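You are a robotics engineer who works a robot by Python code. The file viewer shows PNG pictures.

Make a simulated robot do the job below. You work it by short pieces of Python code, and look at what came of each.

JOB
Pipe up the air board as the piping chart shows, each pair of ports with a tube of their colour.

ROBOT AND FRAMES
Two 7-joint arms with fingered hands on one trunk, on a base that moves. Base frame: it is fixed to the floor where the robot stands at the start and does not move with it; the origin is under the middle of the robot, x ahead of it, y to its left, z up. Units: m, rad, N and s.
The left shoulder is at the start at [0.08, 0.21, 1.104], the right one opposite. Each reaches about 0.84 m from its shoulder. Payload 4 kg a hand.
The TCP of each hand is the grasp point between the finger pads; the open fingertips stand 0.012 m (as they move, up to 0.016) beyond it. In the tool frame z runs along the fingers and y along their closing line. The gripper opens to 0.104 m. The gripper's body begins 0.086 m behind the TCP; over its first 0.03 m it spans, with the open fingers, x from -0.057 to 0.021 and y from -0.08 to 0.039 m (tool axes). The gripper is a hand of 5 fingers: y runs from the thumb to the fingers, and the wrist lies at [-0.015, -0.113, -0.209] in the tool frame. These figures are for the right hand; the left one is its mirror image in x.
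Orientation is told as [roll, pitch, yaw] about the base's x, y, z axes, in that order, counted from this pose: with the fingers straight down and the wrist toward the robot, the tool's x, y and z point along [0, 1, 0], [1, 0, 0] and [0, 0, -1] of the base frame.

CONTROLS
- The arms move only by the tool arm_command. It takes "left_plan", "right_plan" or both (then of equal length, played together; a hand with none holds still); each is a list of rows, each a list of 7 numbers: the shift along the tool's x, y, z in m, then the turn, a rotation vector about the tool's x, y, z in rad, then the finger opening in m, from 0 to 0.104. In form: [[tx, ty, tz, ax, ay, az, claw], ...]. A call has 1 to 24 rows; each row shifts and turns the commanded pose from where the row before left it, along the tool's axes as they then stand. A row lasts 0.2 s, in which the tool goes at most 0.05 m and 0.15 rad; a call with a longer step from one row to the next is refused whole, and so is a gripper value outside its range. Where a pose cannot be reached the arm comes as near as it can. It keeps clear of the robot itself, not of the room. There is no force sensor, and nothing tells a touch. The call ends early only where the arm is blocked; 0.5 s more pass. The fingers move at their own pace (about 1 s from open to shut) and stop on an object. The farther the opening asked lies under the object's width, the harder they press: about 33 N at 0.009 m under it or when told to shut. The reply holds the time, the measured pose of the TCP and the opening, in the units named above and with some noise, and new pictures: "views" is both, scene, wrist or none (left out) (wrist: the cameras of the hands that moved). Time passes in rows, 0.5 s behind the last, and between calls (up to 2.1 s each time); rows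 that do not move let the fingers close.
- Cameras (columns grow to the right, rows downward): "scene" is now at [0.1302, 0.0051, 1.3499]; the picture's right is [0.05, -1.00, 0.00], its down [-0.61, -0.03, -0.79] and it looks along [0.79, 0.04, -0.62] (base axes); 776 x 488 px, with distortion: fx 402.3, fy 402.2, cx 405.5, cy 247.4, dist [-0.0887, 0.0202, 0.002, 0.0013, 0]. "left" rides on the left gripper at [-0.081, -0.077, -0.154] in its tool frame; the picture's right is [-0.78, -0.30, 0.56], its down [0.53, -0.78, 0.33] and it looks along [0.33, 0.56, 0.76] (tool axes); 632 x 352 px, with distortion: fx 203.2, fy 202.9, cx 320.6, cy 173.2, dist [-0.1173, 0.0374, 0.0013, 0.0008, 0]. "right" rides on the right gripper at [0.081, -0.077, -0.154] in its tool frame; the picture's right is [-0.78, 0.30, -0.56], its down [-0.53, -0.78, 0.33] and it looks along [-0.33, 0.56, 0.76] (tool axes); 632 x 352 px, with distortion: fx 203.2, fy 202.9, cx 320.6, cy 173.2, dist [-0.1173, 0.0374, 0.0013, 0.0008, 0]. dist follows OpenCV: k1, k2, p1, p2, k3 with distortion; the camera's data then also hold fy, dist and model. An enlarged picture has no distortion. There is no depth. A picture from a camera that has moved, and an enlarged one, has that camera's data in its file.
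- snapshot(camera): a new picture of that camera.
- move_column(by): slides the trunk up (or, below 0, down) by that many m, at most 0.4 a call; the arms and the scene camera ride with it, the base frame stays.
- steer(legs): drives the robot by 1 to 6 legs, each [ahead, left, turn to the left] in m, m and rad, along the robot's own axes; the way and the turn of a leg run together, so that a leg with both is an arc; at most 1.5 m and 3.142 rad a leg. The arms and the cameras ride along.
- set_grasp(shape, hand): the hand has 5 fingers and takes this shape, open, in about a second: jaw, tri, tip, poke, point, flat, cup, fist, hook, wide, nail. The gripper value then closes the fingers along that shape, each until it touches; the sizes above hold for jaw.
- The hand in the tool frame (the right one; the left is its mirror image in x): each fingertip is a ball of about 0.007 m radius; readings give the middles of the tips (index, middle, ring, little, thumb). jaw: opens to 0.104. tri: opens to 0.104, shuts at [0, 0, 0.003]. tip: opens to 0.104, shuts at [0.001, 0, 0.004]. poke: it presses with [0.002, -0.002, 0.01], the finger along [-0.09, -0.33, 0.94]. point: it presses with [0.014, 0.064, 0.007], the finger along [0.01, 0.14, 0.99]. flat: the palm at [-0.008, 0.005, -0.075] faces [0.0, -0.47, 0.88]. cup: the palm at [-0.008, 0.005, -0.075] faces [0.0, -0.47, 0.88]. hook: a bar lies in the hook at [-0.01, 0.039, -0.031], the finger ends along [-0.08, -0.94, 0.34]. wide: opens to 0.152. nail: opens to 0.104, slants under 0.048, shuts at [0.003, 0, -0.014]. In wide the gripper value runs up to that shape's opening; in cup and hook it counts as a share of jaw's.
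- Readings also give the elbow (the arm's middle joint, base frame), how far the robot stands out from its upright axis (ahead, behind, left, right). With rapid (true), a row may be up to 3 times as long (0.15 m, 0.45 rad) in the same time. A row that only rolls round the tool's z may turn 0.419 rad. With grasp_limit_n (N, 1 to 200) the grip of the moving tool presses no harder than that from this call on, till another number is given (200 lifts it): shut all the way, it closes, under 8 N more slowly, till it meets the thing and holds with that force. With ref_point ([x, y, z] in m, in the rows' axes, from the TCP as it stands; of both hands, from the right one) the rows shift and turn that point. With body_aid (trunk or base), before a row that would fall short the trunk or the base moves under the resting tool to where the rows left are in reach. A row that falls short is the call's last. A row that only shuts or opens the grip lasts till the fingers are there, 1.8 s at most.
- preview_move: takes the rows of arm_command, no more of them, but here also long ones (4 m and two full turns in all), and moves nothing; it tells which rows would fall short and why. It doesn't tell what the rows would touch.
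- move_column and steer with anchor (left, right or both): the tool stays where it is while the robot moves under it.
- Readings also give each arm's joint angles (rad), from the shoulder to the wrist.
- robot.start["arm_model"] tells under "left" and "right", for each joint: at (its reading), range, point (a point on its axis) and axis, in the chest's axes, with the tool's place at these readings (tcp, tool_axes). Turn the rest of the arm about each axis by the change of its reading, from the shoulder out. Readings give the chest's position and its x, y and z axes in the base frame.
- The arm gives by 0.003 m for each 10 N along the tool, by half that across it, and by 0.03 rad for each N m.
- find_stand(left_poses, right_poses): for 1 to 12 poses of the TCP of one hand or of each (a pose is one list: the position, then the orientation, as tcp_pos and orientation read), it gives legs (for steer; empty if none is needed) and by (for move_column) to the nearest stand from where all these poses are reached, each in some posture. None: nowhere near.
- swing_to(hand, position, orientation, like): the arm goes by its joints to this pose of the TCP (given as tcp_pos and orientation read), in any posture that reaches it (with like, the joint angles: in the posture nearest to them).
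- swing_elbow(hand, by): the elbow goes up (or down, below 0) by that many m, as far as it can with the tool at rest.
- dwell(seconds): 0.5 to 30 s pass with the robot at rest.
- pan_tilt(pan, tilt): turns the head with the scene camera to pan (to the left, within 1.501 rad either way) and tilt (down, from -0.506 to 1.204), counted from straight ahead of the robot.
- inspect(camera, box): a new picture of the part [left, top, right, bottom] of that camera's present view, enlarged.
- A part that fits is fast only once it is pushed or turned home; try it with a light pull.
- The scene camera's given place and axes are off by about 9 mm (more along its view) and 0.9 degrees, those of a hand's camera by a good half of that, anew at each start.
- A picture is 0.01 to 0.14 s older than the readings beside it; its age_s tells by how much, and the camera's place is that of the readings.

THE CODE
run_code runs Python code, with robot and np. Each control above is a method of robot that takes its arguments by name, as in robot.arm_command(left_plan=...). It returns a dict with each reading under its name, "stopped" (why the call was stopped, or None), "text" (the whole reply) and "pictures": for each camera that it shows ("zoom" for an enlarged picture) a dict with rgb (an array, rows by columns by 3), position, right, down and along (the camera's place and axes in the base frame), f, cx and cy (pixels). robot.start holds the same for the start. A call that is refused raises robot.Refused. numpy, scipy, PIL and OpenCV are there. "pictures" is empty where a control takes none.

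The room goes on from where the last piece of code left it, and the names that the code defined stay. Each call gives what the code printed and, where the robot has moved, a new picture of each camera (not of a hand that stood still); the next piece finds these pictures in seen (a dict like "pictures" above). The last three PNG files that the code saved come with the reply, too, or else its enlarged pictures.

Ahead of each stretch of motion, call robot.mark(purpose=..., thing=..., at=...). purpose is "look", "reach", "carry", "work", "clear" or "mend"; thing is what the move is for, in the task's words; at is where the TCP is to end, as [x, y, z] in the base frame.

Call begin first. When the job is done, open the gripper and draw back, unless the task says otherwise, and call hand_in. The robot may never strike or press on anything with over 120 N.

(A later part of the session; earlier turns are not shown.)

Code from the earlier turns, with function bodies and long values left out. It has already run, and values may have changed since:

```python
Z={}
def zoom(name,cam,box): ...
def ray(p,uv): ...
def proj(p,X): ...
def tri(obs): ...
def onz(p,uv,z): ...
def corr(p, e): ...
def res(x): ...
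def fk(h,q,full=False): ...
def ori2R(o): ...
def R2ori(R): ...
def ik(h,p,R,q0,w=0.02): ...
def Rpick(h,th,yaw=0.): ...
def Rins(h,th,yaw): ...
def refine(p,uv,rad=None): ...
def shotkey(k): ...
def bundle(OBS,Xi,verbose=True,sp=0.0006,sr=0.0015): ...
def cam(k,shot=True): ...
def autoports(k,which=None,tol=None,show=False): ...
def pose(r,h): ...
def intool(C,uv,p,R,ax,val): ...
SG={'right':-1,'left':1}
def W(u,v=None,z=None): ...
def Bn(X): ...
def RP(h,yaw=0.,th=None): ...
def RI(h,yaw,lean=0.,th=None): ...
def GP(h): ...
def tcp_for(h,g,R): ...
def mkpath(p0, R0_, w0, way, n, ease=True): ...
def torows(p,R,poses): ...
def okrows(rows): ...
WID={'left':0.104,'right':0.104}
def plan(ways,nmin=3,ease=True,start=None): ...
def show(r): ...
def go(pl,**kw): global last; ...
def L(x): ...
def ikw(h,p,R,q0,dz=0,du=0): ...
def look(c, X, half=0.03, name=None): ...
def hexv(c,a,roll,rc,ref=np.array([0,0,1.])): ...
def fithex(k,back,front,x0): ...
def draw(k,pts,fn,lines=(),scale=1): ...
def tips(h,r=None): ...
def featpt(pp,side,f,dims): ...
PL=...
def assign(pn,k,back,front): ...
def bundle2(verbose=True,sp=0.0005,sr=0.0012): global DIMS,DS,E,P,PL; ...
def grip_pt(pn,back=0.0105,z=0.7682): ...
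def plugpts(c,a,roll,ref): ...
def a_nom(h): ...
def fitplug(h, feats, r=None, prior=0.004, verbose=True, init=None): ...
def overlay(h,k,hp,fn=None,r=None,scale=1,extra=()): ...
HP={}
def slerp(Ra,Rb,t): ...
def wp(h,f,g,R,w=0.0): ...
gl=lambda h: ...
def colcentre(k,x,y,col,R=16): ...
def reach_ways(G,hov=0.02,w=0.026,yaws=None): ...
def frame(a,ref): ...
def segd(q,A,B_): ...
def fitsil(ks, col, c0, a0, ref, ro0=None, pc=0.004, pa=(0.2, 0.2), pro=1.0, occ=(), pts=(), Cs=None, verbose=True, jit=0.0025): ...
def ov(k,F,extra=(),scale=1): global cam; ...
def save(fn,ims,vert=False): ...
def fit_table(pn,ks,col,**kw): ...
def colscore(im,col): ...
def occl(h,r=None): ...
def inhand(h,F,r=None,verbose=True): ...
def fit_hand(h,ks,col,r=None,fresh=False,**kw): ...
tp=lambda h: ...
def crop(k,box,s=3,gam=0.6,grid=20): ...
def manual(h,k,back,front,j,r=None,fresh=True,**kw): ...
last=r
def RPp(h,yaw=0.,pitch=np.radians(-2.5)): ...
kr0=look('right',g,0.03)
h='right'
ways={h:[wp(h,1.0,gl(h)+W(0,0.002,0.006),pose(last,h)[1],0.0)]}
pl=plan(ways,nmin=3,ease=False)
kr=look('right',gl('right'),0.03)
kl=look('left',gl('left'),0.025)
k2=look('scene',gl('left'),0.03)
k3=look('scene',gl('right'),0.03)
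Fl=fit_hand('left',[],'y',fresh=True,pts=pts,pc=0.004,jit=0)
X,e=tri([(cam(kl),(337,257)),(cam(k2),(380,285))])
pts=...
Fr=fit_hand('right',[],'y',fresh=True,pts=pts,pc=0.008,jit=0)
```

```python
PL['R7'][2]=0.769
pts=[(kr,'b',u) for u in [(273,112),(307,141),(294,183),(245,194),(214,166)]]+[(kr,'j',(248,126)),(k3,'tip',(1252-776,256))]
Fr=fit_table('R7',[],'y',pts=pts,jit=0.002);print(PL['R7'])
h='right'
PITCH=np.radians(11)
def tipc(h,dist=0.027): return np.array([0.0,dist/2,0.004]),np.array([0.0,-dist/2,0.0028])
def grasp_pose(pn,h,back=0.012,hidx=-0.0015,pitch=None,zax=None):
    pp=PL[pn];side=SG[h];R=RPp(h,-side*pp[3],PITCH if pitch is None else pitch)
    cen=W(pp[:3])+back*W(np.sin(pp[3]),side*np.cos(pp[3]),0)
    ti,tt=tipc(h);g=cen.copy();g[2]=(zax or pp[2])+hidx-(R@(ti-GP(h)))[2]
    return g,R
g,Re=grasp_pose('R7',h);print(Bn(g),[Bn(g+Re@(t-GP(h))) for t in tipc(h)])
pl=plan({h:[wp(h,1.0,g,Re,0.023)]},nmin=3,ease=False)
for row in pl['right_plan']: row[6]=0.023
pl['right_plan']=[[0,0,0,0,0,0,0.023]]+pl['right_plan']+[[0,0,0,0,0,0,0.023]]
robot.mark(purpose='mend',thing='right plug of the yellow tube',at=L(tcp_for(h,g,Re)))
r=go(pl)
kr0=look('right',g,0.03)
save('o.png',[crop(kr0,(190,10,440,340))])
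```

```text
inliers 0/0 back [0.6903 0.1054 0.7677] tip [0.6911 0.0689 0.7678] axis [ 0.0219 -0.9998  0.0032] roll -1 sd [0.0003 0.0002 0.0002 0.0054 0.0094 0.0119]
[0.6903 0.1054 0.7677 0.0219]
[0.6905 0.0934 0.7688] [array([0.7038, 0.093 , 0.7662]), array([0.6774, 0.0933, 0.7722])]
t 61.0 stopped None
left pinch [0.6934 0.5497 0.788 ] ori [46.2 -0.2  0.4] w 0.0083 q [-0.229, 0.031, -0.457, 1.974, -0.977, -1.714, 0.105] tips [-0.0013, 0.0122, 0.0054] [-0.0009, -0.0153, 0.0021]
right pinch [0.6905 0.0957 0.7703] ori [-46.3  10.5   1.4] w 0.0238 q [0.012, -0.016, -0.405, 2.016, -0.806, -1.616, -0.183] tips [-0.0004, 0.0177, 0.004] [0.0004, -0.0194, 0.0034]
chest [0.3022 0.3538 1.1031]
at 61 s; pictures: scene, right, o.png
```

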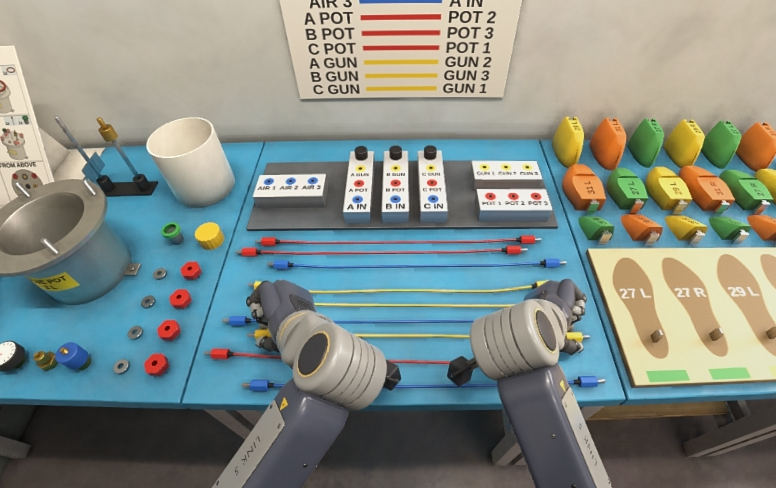

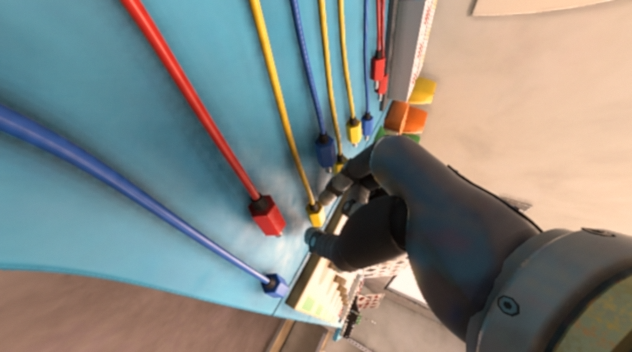

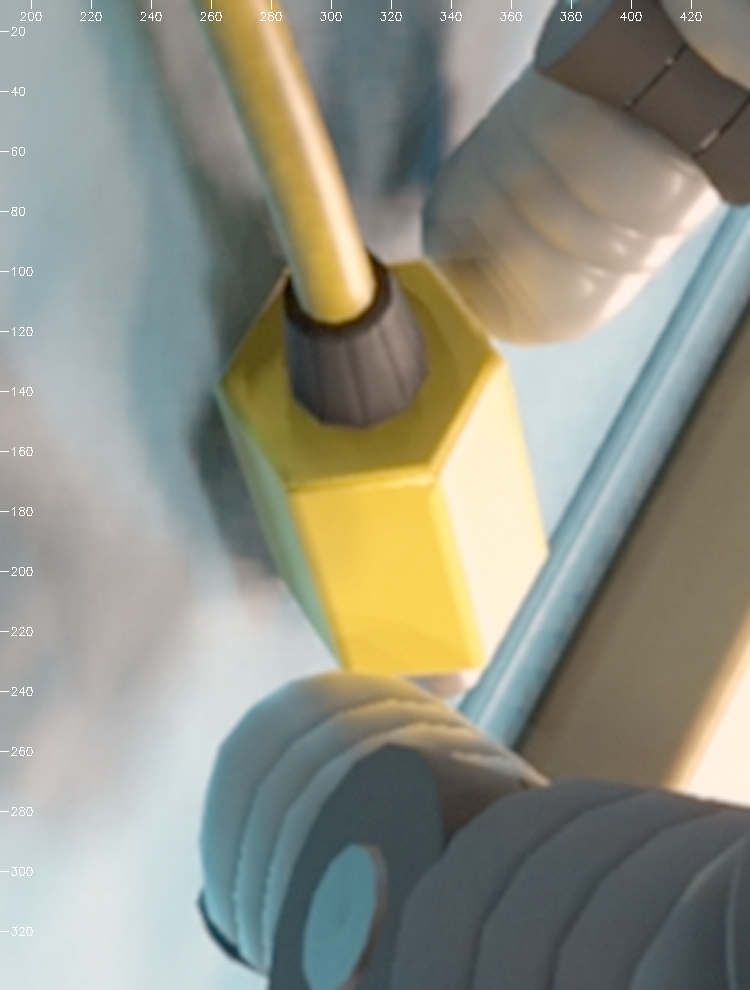

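```python
pts=[(kr0,'b',u) for u in [(332,96),(357,127),(335,168),(287,173),(262,138)]]+[(kr0,'f',u) for u in [(372,193),(350,232),(304,234)]]+[(kr0,'j',(302,106))]
Fr=fit_table('R7',[],'y',pts=pts,jit=0.002,pc=(0.001,0.004,0.003))
def seen_tips(h,k,F,uvs,r=None):
    C=cam(k)
    for uv,t in zip(uvs,tips(h,r)):
        o,d=ray(C,uv);X=o+d*((t-o)@d);print(h,'seen',Bn(X),'read',Bn(t),'above axis mm: seen',round((X[2]-F['c'][2])*1000,1),'read',round((t[2]-F['c'][2])*1000,1))
seen_tips('right',kr0,Fr,[(367,86),(306,284)])
im=ov(kr0,Fr,tp('right')+[(tips('right')[0]-[0,0,0.007],0,(0,0,255))],scale=2);save('o.png',[im])
```

```text
inliers 0/0 back [0.6915 0.1057 0.7685] tip [0.6914 0.0692 0.768 ] axis [-0.0024 -0.9999 -0.0134] roll 0 sd [0.0007 0.0003 0.0003 0.0057 0.0067 0.0085]
right seen [0.7087 0.0948 0.769 ] read [0.708  0.0951 0.7673] above axis mm: seen 0.5 read -1.2
right seen [0.6721 0.0945 0.7767] read [0.6715 0.0952 0.7739] above axis mm: seen 8.1 read 5.4
at 61 s; pictures: o.png
```

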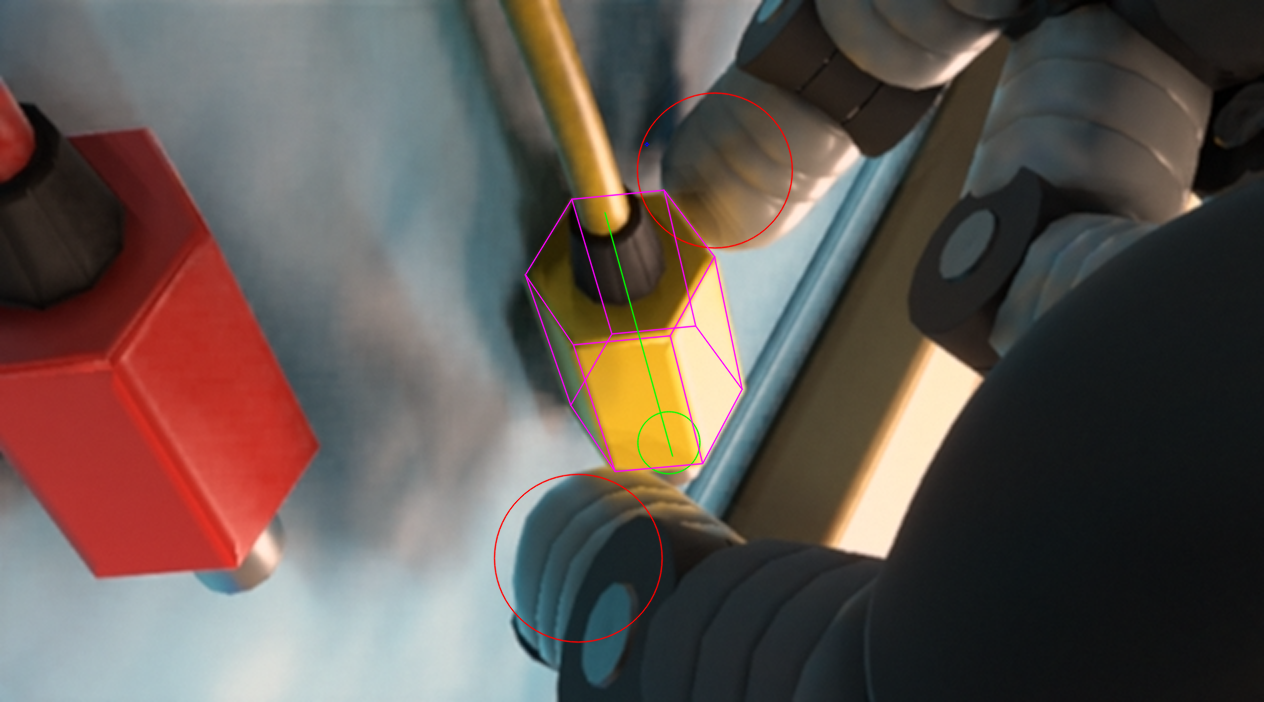

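```python
def rel(h,d,w,n=1,R=None):
    R=pose(last,h)[1] if R is None else R
    return [[float(x) for x in np.r_[R.T@W(d)/n,0,0,0,w]] for i in range(n)]
r=go({'right_plan':rel('right',[0,0,-0.0015],0.0)+[[0,0,0,0,0,0,0.0]]},grasp_limit_n=5);r0=r
kr0=look('right',gl('right'),0.03)
save('o.png',[crop(kr0,(190,10,440,340))])
```

```text
t 61.9 stopped None
left pinch [0.6935 0.5499 0.788 ] ori [46.2 -0.2  0.4] w 0.0077 q [-0.229, 0.031, -0.457, 1.974, -0.977, -1.714, 0.105] tips [-0.0013, 0.0122, 0.0054] [0.0, -0.0154, 0.0029]
right pinch [0.6929 0.0965 0.7706] ori [-46.5  10.1   1.3] w 0.0109 q [0.012, -0.016, -0.405, 2.014, -0.81, -1.609, -0.178] tips [-0.0006, 0.0135, 0.0048] [-0.0005, -0.0129, 0.0025]
chest [0.3033 0.3544 1.1033]
at 62 s; pictures: scene, right, o.png
```

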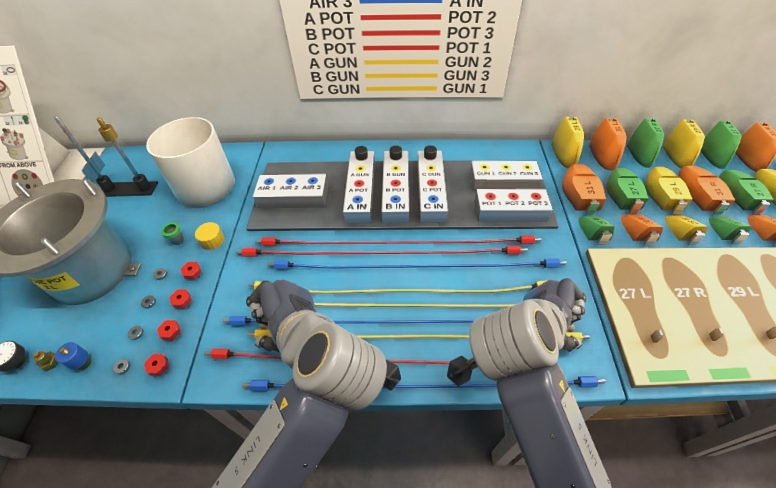

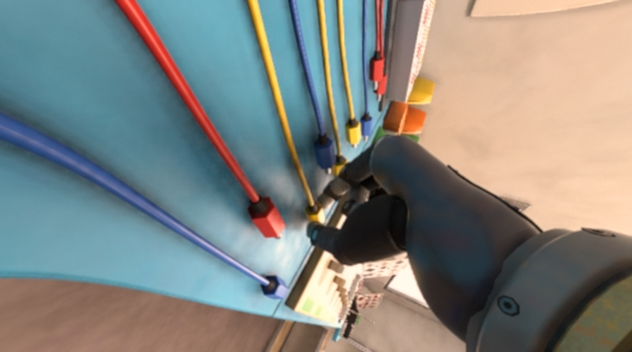

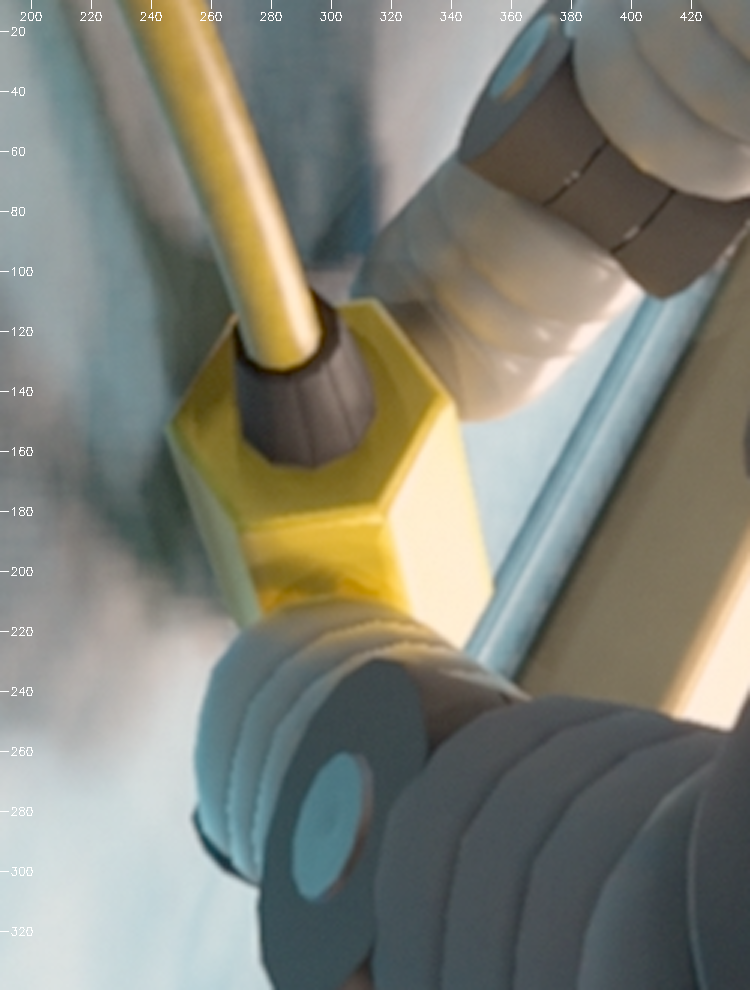

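```python
robot.mark(purpose='carry',thing='yellow tube to C GUN and GUN 1',at=L(np.array(last['right_tcp_pos'])+[0,0,0.018]))
r=go({'right_plan':rel('right',[0,0.0005,0.004],0.0)+rel('right',[0,0.004,0.018],0.0,3)})
kr=look('right',gl('right'),0.03)
save('o.png',[crop(kr0,(212,40,432,340)),crop(kr,(212,40,432,340))])
```

```text
t 63.2 stopped None
left pinch [0.6937 0.5494 0.7883] ori [46.2 -0.2  0.4] w 0.0077 q [-0.229, 0.031, -0.457, 1.976, -0.979, -1.714, 0.105] tips [-0.0013, 0.0122, 0.0054] [0.0, -0.0154, 0.0029]
right pinch [0.6899 0.1005 0.7892] ori [-46.3  10.8   1.2] w 0.0024 q [-0.005, 0.035, -0.417, 2.047, -0.801, -1.7, -0.213] tips [0.0003, 0.0073, 0.0047] [-0.0008, -0.0092, 0.0012]
chest [0.303  0.3533 1.1033]
at 63 s; pictures: scene, right, o.png
```

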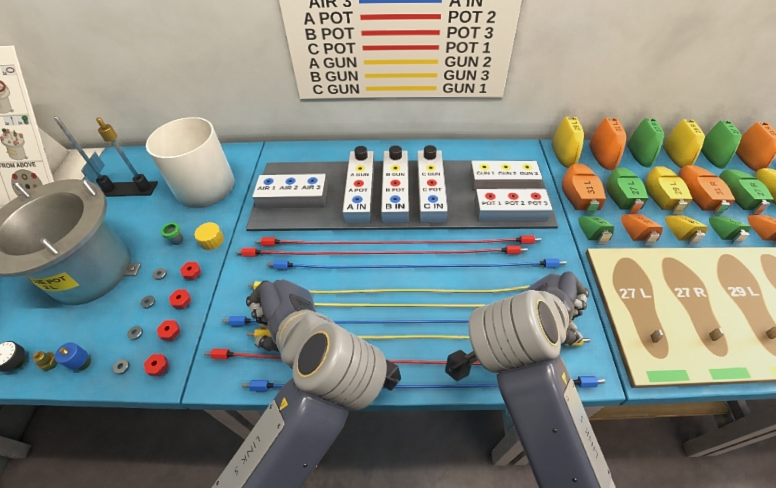

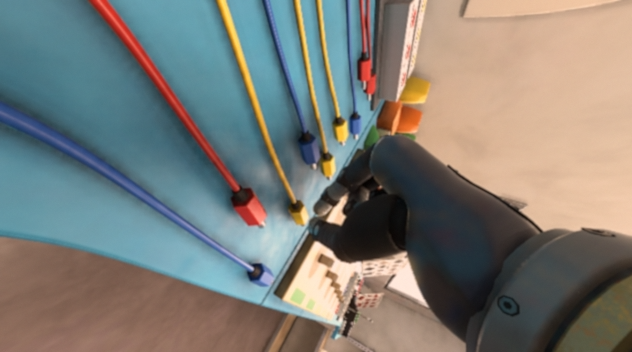

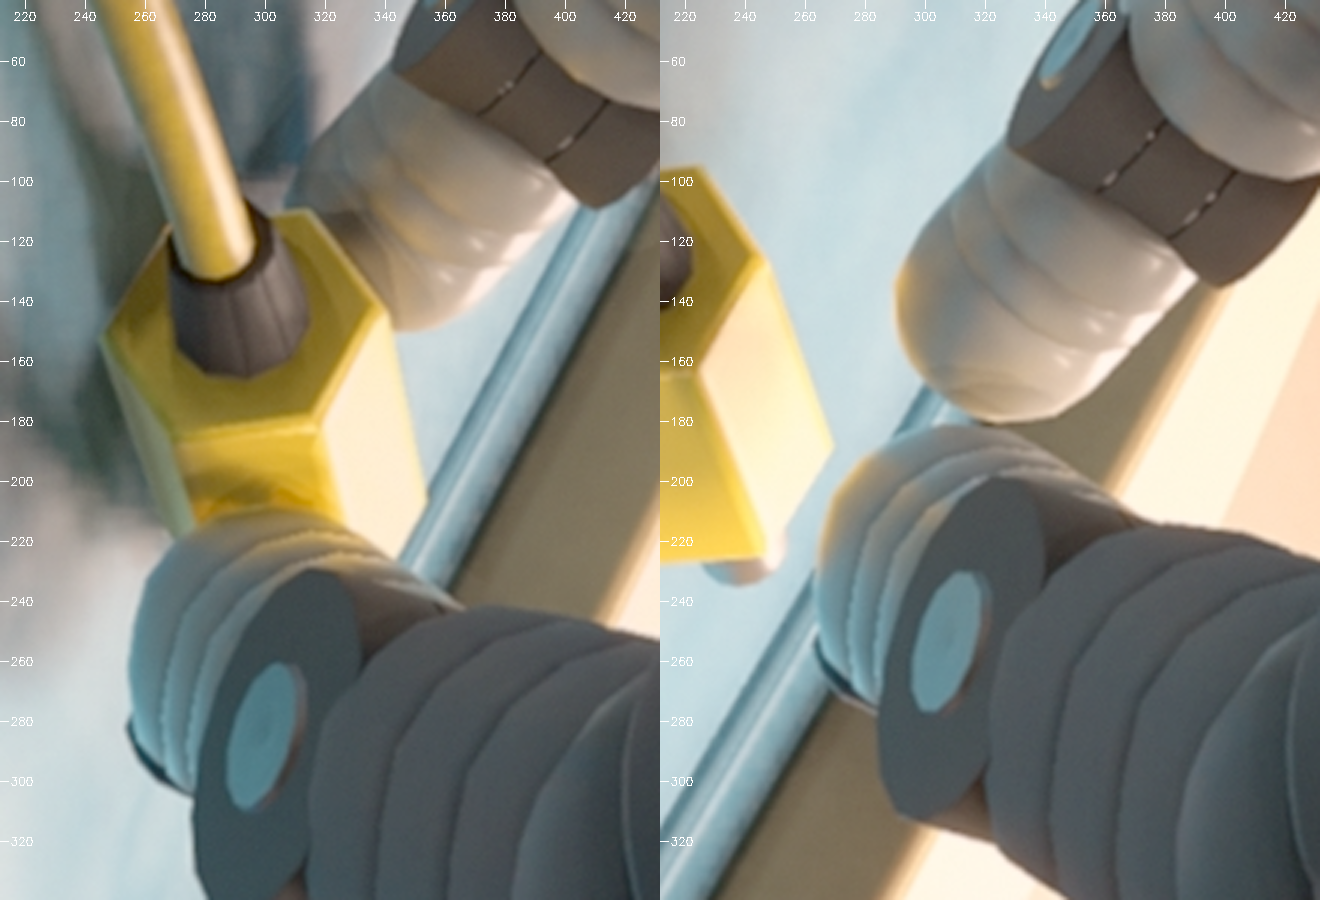

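```python
kr=look('right',[gl('right'),W(PL['R7'][:3])],0.02);k3=look('scene',gl('right'),0.03)
Fr=fit_table('R7',[kr],'y',pc=(0.002,0.003,0.001))
save('o.png',[ov(kr,Fr,tp('right')),ov(k3,Fr)])
```

```text
inliers 40/53 back [0.6866 0.1066 0.7691] tip [0.6857 0.0701 0.7693] axis [-0.025  -0.9997  0.0044] roll -2 sd [0.001  0.0005 0.0006 0.0095 0.0081 0.0157]
at 63 s; pictures: o.png
```

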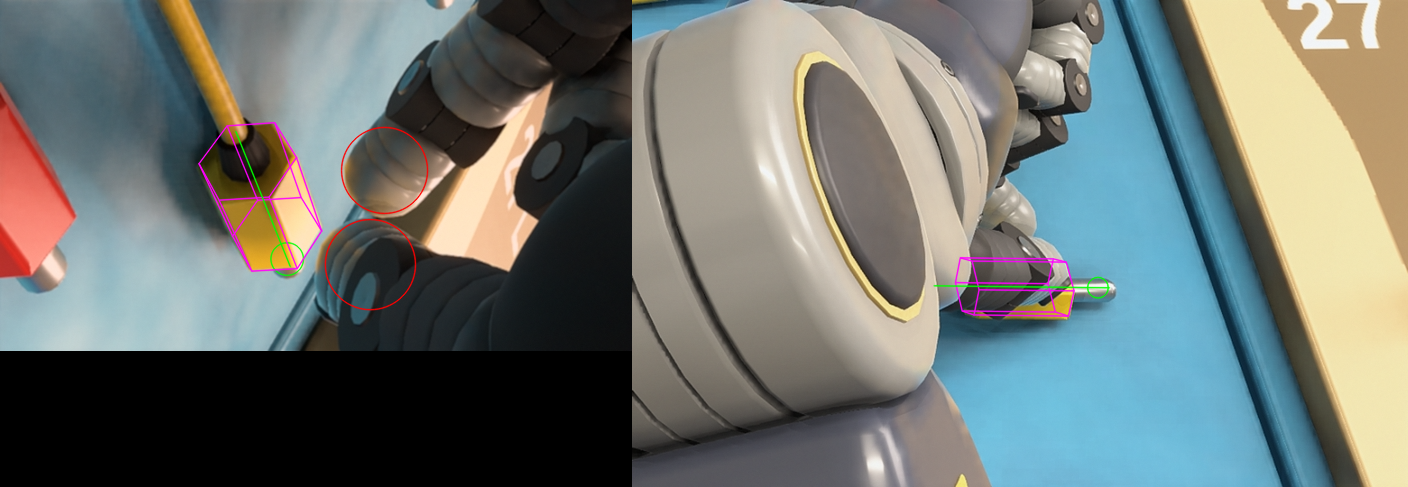

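```python
h='right';Re=RPp(h,0.0,np.radians(-1));g=W(0.687,0.1125,0.7697)
ways={h:[wp(h,0.45,W(0.6878,0.110,0.784),slerp(pose(last,h)[1],Re,0.6),0.016),wp(h,1.0,g,Re,0.016)]}
WID[h]=0.016
pl=plan(ways,nmin=5);pl['right_plan']+=[[0,0,0,0,0,0,0.0]]*2
robot.mark(purpose='mend',thing='right plug of the yellow tube',at=L(tcp_for(h,g,Re)))
r=go(pl,grasp_limit_n=5);r0=r
kr0=look('right',gl('right'),0.03);k3=look('scene',gl('right'),0.03)
save('o.png',[crop(kr0,(190,10,440,340)),Z[k3]['rgb']])
```

```text
t 66.1 stopped None
left pinch [0.6935 0.5495 0.7881] ori [46.2 -0.2  0.4] w 0.0077 q [-0.229, 0.031, -0.457, 1.974, -0.977, -1.714, 0.105] tips [-0.0013, 0.0122, 0.0054] [0.0, -0.0154, 0.0029]
right pinch [0.6861 0.1117 0.7712] ori [-45.9  -0.9   0.3] w 0.0002 q [-0.042, -0.145, -0.44, 2.044, -0.969, -1.473, 0.058] tips [0.0012, 0.0075, 0.0055] [0.0002, -0.0079, 0.0039]
chest [0.3027 0.3535 1.1033]
at 66 s; pictures: scene, right, o.png
```

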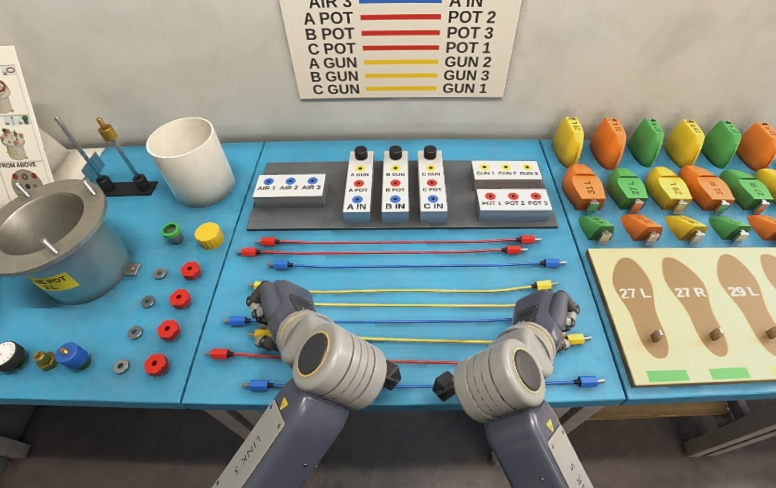

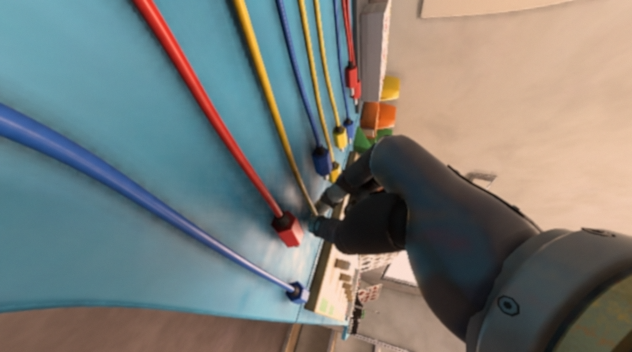

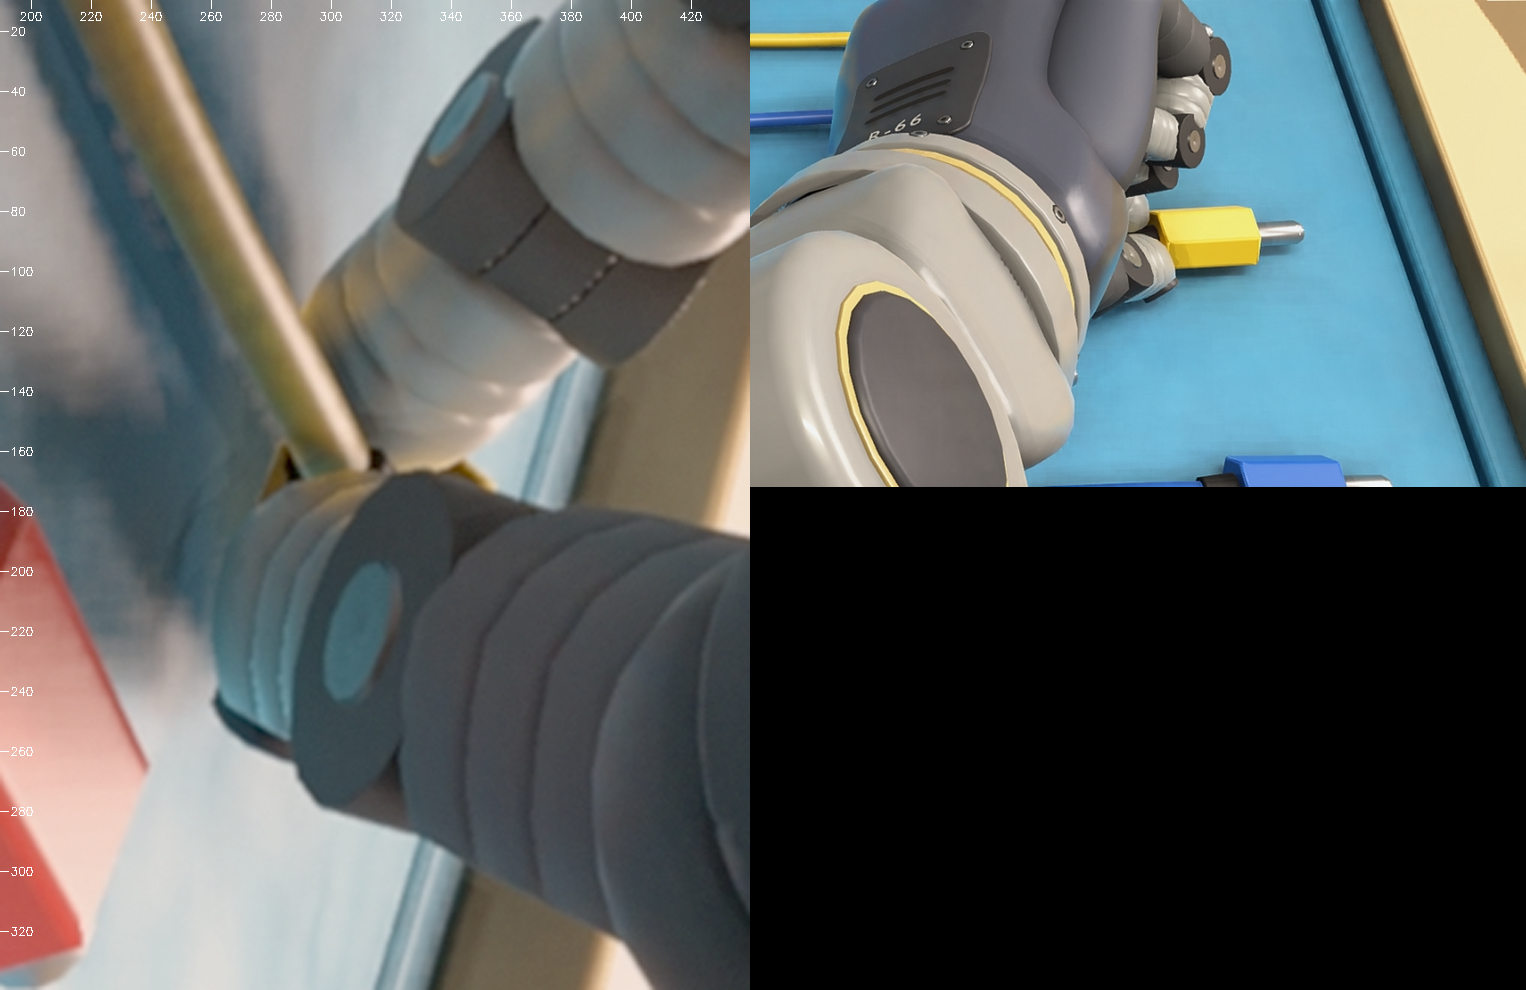

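```python
robot.mark(purpose='carry',thing='yellow tube to C GUN and GUN 1',at=L(np.array(last['right_tcp_pos'])+[0,0,0.018]))
r=go({'right_plan':rel('right',[0,0.001,0.004],0.0)+rel('right',[0,0.004,0.018],0.0,3)})
kr=look('right',gl('right'),0.03);k3=look('scene',gl('right'),0.03)
save('o.png',[Z[kr]['rgb'],Z[k3]['rgb']])
```

```text
t 67.3 stopped None
left pinch [0.6937 0.5496 0.7881] ori [46.2 -0.1  0.4] w 0.0077 q [-0.229, 0.031, -0.457, 1.974, -0.979, -1.714, 0.105] tips [-0.0013, 0.0122, 0.0054] [0.0, -0.0154, 0.0029]
right pinch [0.6867 0.1163 0.7916] ori [-45.8  -0.9   0.3] w 0.0002 q [-0.054, -0.093, -0.461, 2.086, -0.96, -1.557, 0.009] tips [0.0012, 0.0075, 0.0055] [0.0002, -0.0079, 0.0039]
chest [0.303  0.3532 1.1033]
at 67 s; pictures: scene, right, o.png
```

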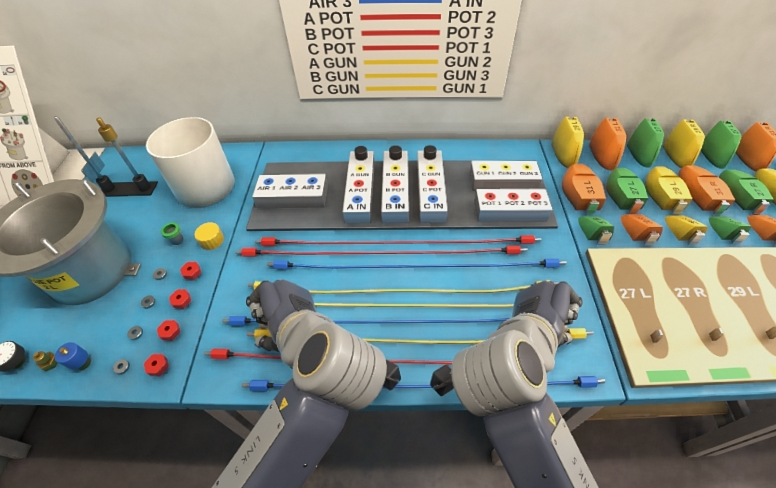

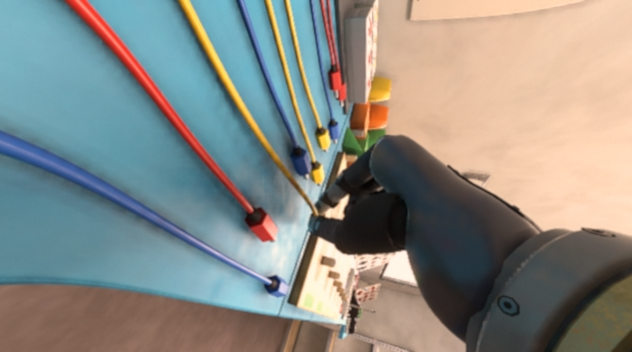

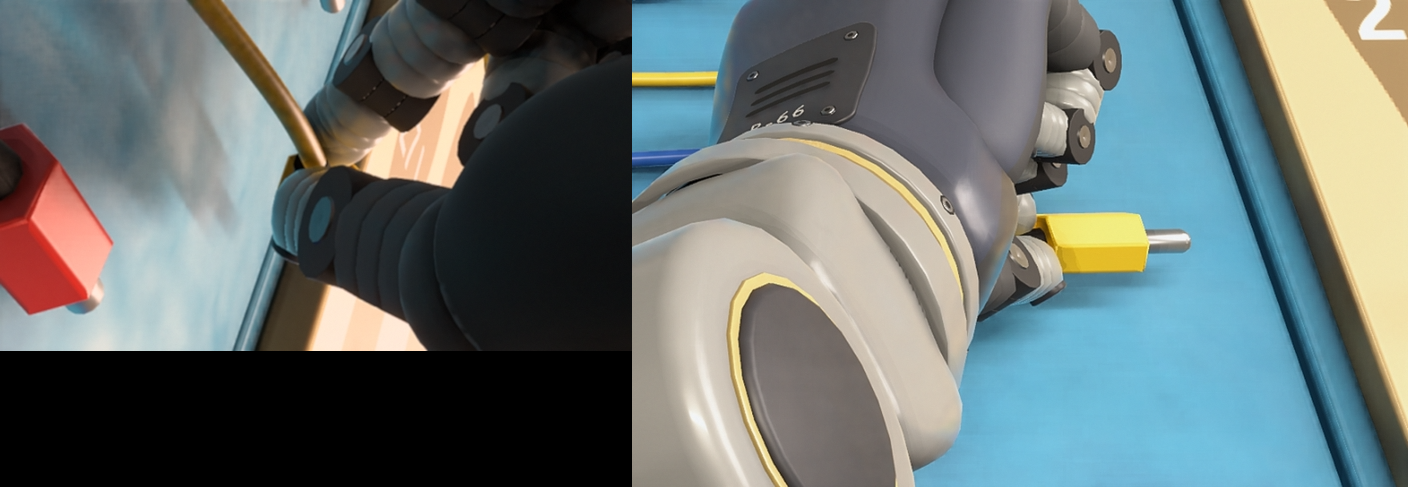

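```python
h='left';g0=Bn(gl(h));print(g0)
rows=rel(h,[0,0,-0.017],0.0,3)+[[0,0,0,0,0,0,0.021]]+rel(h,[0,0.5300-g0[1],-0.002],0.021,3)
print(robot.preview_move(left_plan=rows)['text'][:100])
robot.mark(purpose='mend',thing='left plug of the yellow tube',at=L(W(g0[0],0.53,0.769)))
r=go({'left_plan':rows})
kl=look('left',gl('left'),0.03);k2=look('scene',gl('left'),0.03)
PL['L7']=np.array([0.693,0.537,0.7675,0.]);Fl=fit_table('L7',[kl],'y',pc=(0.002,0.003,0.001),occ=occl('left'))
save('o.png',[ov(kl,Fl,tp('left')),ov(k2,Fl,tp('left'))])
```

```text
[0.6937 0.5496 0.7881]
every row is in reach
left fingertips at the last pose, as now bent (base frame): [[0.87, 0.152, 0.7
t 69.8 stopped None
left pinch [0.6929 0.5291 0.769 ] ori [46.2 -0.3  0.3] w 0.0225 q [-0.262, 0.044, -0.485, 1.895, -0.984, -1.724, 0.195] tips [0.0, 0.018, 0.0042] [0.0001, -0.0189, 0.0027]
right pinch [0.6864 0.1159 0.7917] ori [-45.8  -0.7   0.2] w 0.0002 q [-0.054, -0.093, -0.461, 2.087, -0.962, -1.559, 0.007] tips [0.0012, 0.0075, 0.0055] [0.0002, -0.0079, 0.0039]
chest [0.303  0.3531 1.1033]
inliers 28/34 back [0.6938 0.5381 0.7664] tip [0.6924 0.5746 0.7661] axis [-0.036   0.9993 -0.0057] roll -0 sd [0.0013 0.0006 0.0004 0.0187 0.0072 0.0218]
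at 70 s; pictures: scene, left, o.png
```

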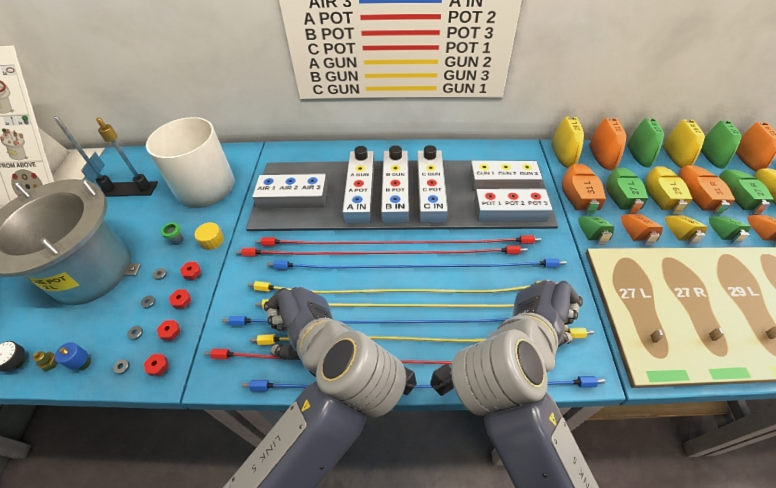

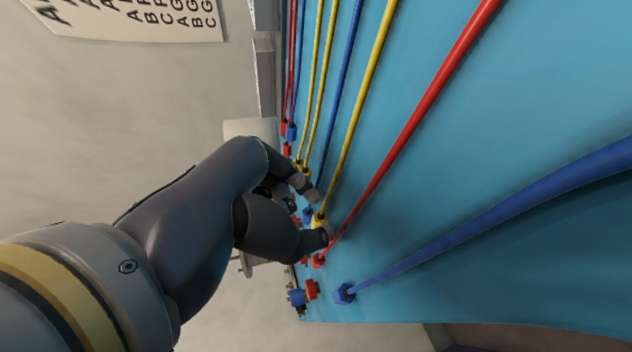

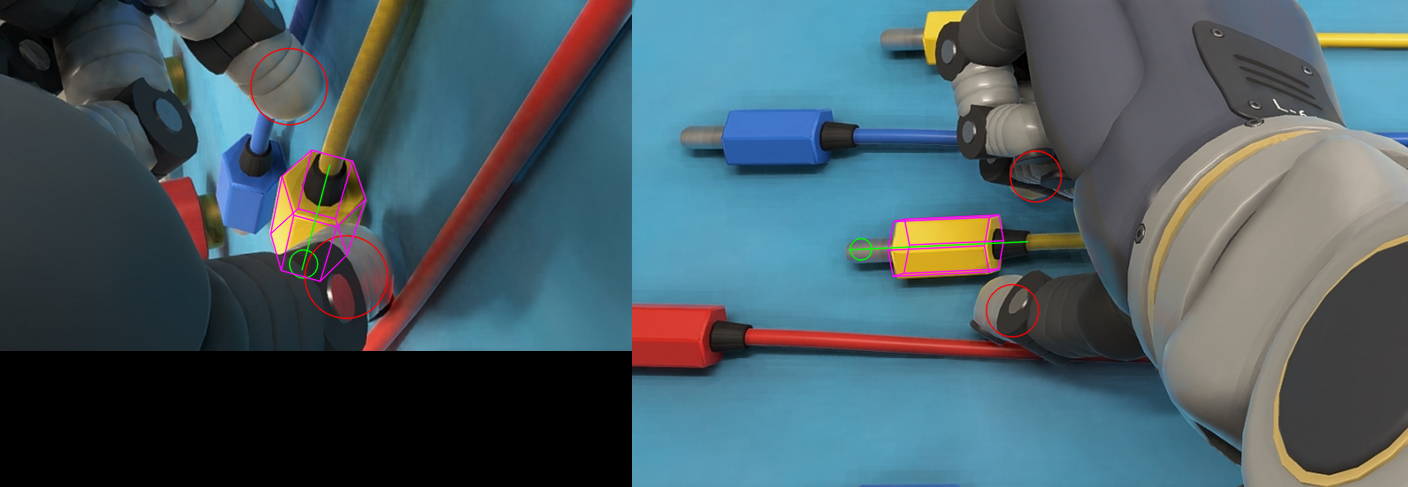

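```python
h='left'
robot.mark(purpose='carry',thing='yellow tube to C GUN and GUN 1',at=L(np.array(last['left_tcp_pos'])+[0,0,0.022]))
r=go({'left_plan':rel(h,[0.0005,0.0005,-0.0007],0.0)+[[0,0,0,0,0,0,0.0]]*2+rel(h,[0,-0.0005,0.004],0.0)+rel(h,[0,-0.003,0.018],0.0,3)},grasp_limit_n=5)
kl=look('left',gl('left'),0.03);k2=look('scene',gl('left'),0.03)
save('o.png',[Z[kl]['rgb'],Z[k2]['rgb']])
```

```text
t 72.0 stopped None
left pinch [0.6941 0.5271 0.7903] ori [46.1 -0.3  0.2] w 0.0 q [-0.274, 0.096, -0.494, 1.93, -0.977, -1.792, 0.143] tips [-0.0017, 0.0058, 0.0048] [0.0008, -0.0114, 0.0043]
right pinch [0.6874 0.1162 0.7912] ori [-45.8  -0.7   0.2] w 0.0002 q [-0.054, -0.093, -0.461, 2.087, -0.962, -1.559, 0.007] tips [0.0012, 0.0075, 0.0055] [0.0002, -0.0079, 0.0039]
chest [0.303  0.3531 1.1033]
at 72 s; pictures: scene, left, o.png
```

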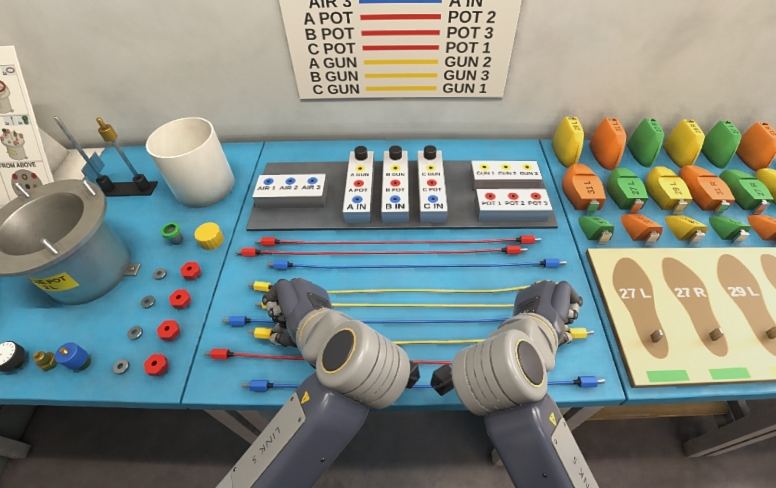

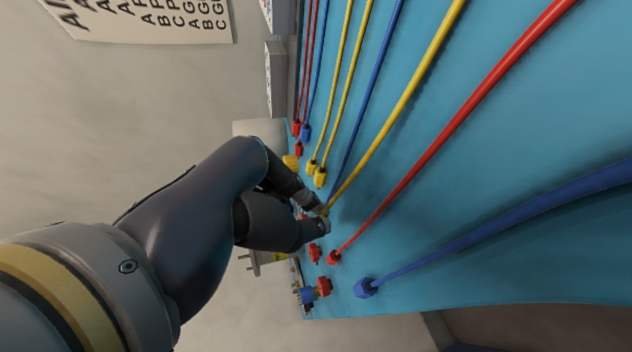

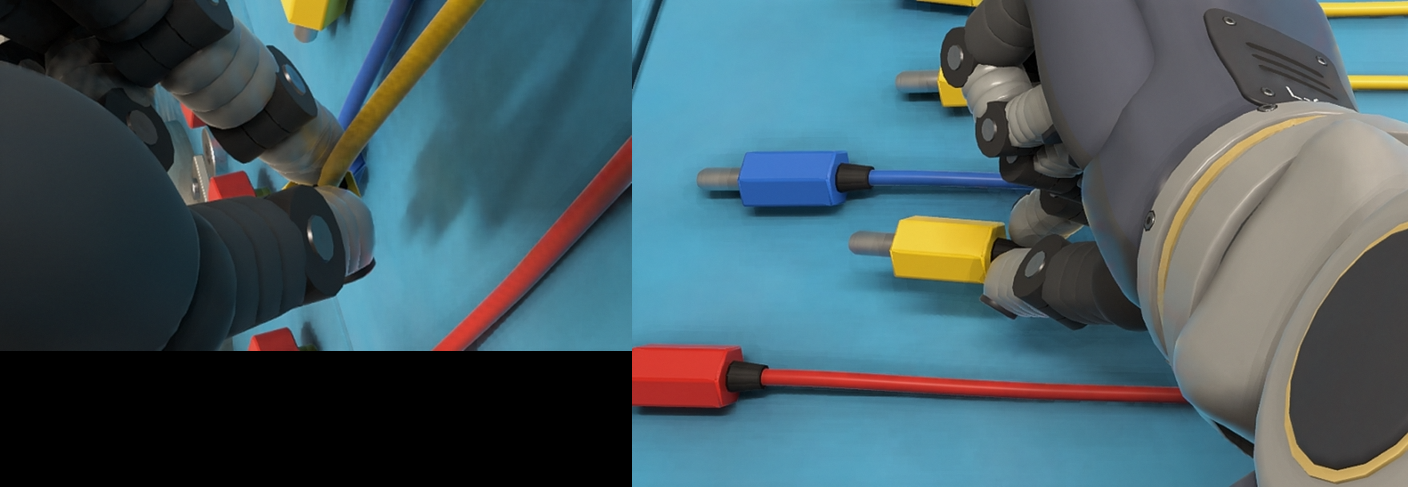

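```python
ways={}
for h,v1,v2 in (('left',0.495,0.385),('right',0.13,0.165)):
    p,R=pose(last,h);g=Bn(p+R@GP(h));Re=RI(h,np.radians(15),np.radians(15))
    ways[h]=[wp(h,0.45,W(0.765,v1,0.89),slerp(R,Re,0.45)),wp(h,1.0,W(0.92,v2,0.95),Re)]
pl=plan(ways,nmin=12);print(len(pl['left_plan']),robot.preview_move(**pl)['text'][:60])
robot.mark(purpose='carry',thing='yellow tube to C GUN and GUN 1',at=L(ways['right'][-1][1]))
r=go(pl)
ks=look('scene',[gl('left'),gl('right')],0.1)
```

```text
14 every row is in reach
left fingertips at the last pose, as n
t 75.9 stopped None
left pinch [0.9199 0.3819 0.9489] ori [-39.9  14.6  15.5] w 0.0 q [-0.517, 1.021, 0.613, 1.412, -0.117, -1.684, 0.522] tips [-0.0007, 0.006, 0.0048] [-0.0011, -0.0102, 0.0043]
right pinch [0.919  0.1644 0.9514] ori [ 40.3  14.2 -15.7] w 0.0002 q [-0.208, 1.082, 0.74, 1.391, -0.054, -1.84, 0.206] tips [0.0022, 0.008, 0.0055] [0.0002, -0.0079, 0.0039]
chest [0.306  0.3527 1.1023]
at 76 s; pictures: scene, right, left, 178_zoom.png
```

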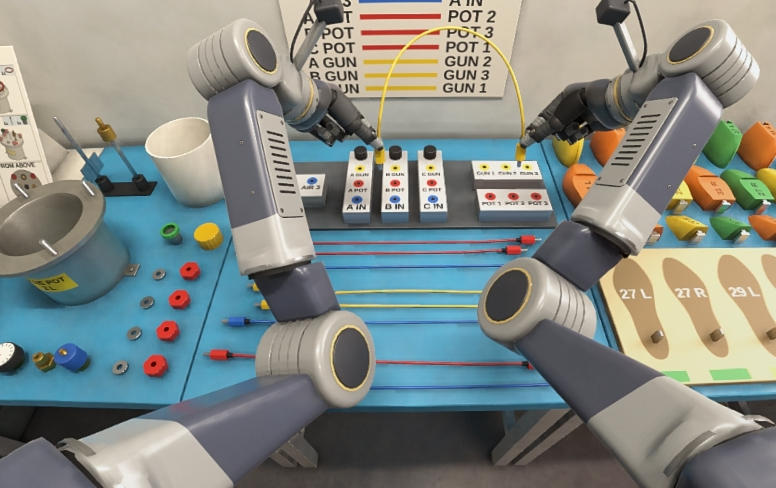

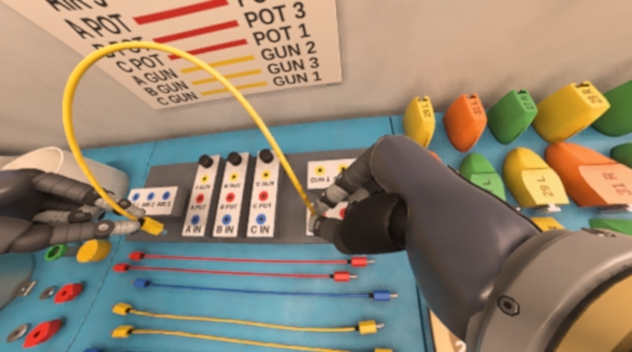

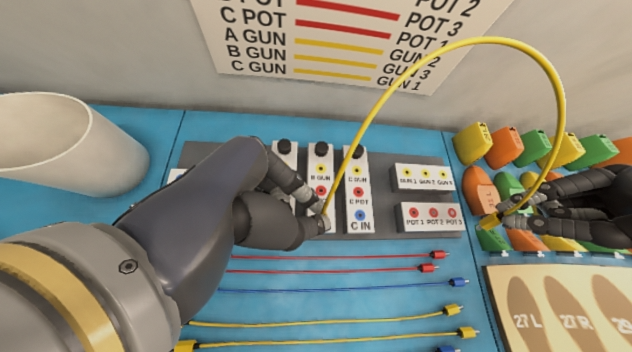

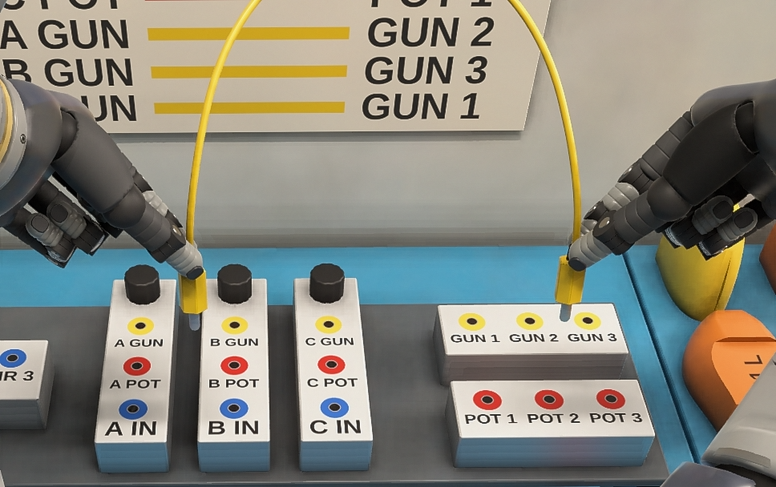

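```python
OTH={'left':'right','right':'left'}
def plug_world(h,r=None):
    p,R=pose(r or last,h);c,a,ro=HP[h];return p+R@c,R@a
def plug_views(h,half=0.012,extra=()):
    c,a=plug_world(h);X=[c-a*0.005,c+a*0.04]+list(extra)
    return look('scene',X,half),look(OTH[h],X,half)
for h in ('left','right'):
    a=a_nom(h);HP[h]=(GP(h)+a*0.007,a,0.)
V={h:plug_views(h) for h in HP}
print(V)
save('o.png',[Z[k]['rgb'] for k in V['left']]);save('o2.png',[Z[k]['rgb'] for k in V['right']])
```

```text
{'left': ('s_147', 'r_148'), 'right': ('s_149', 'l_150')}
at 76 s; pictures: o.png, o2.png
```

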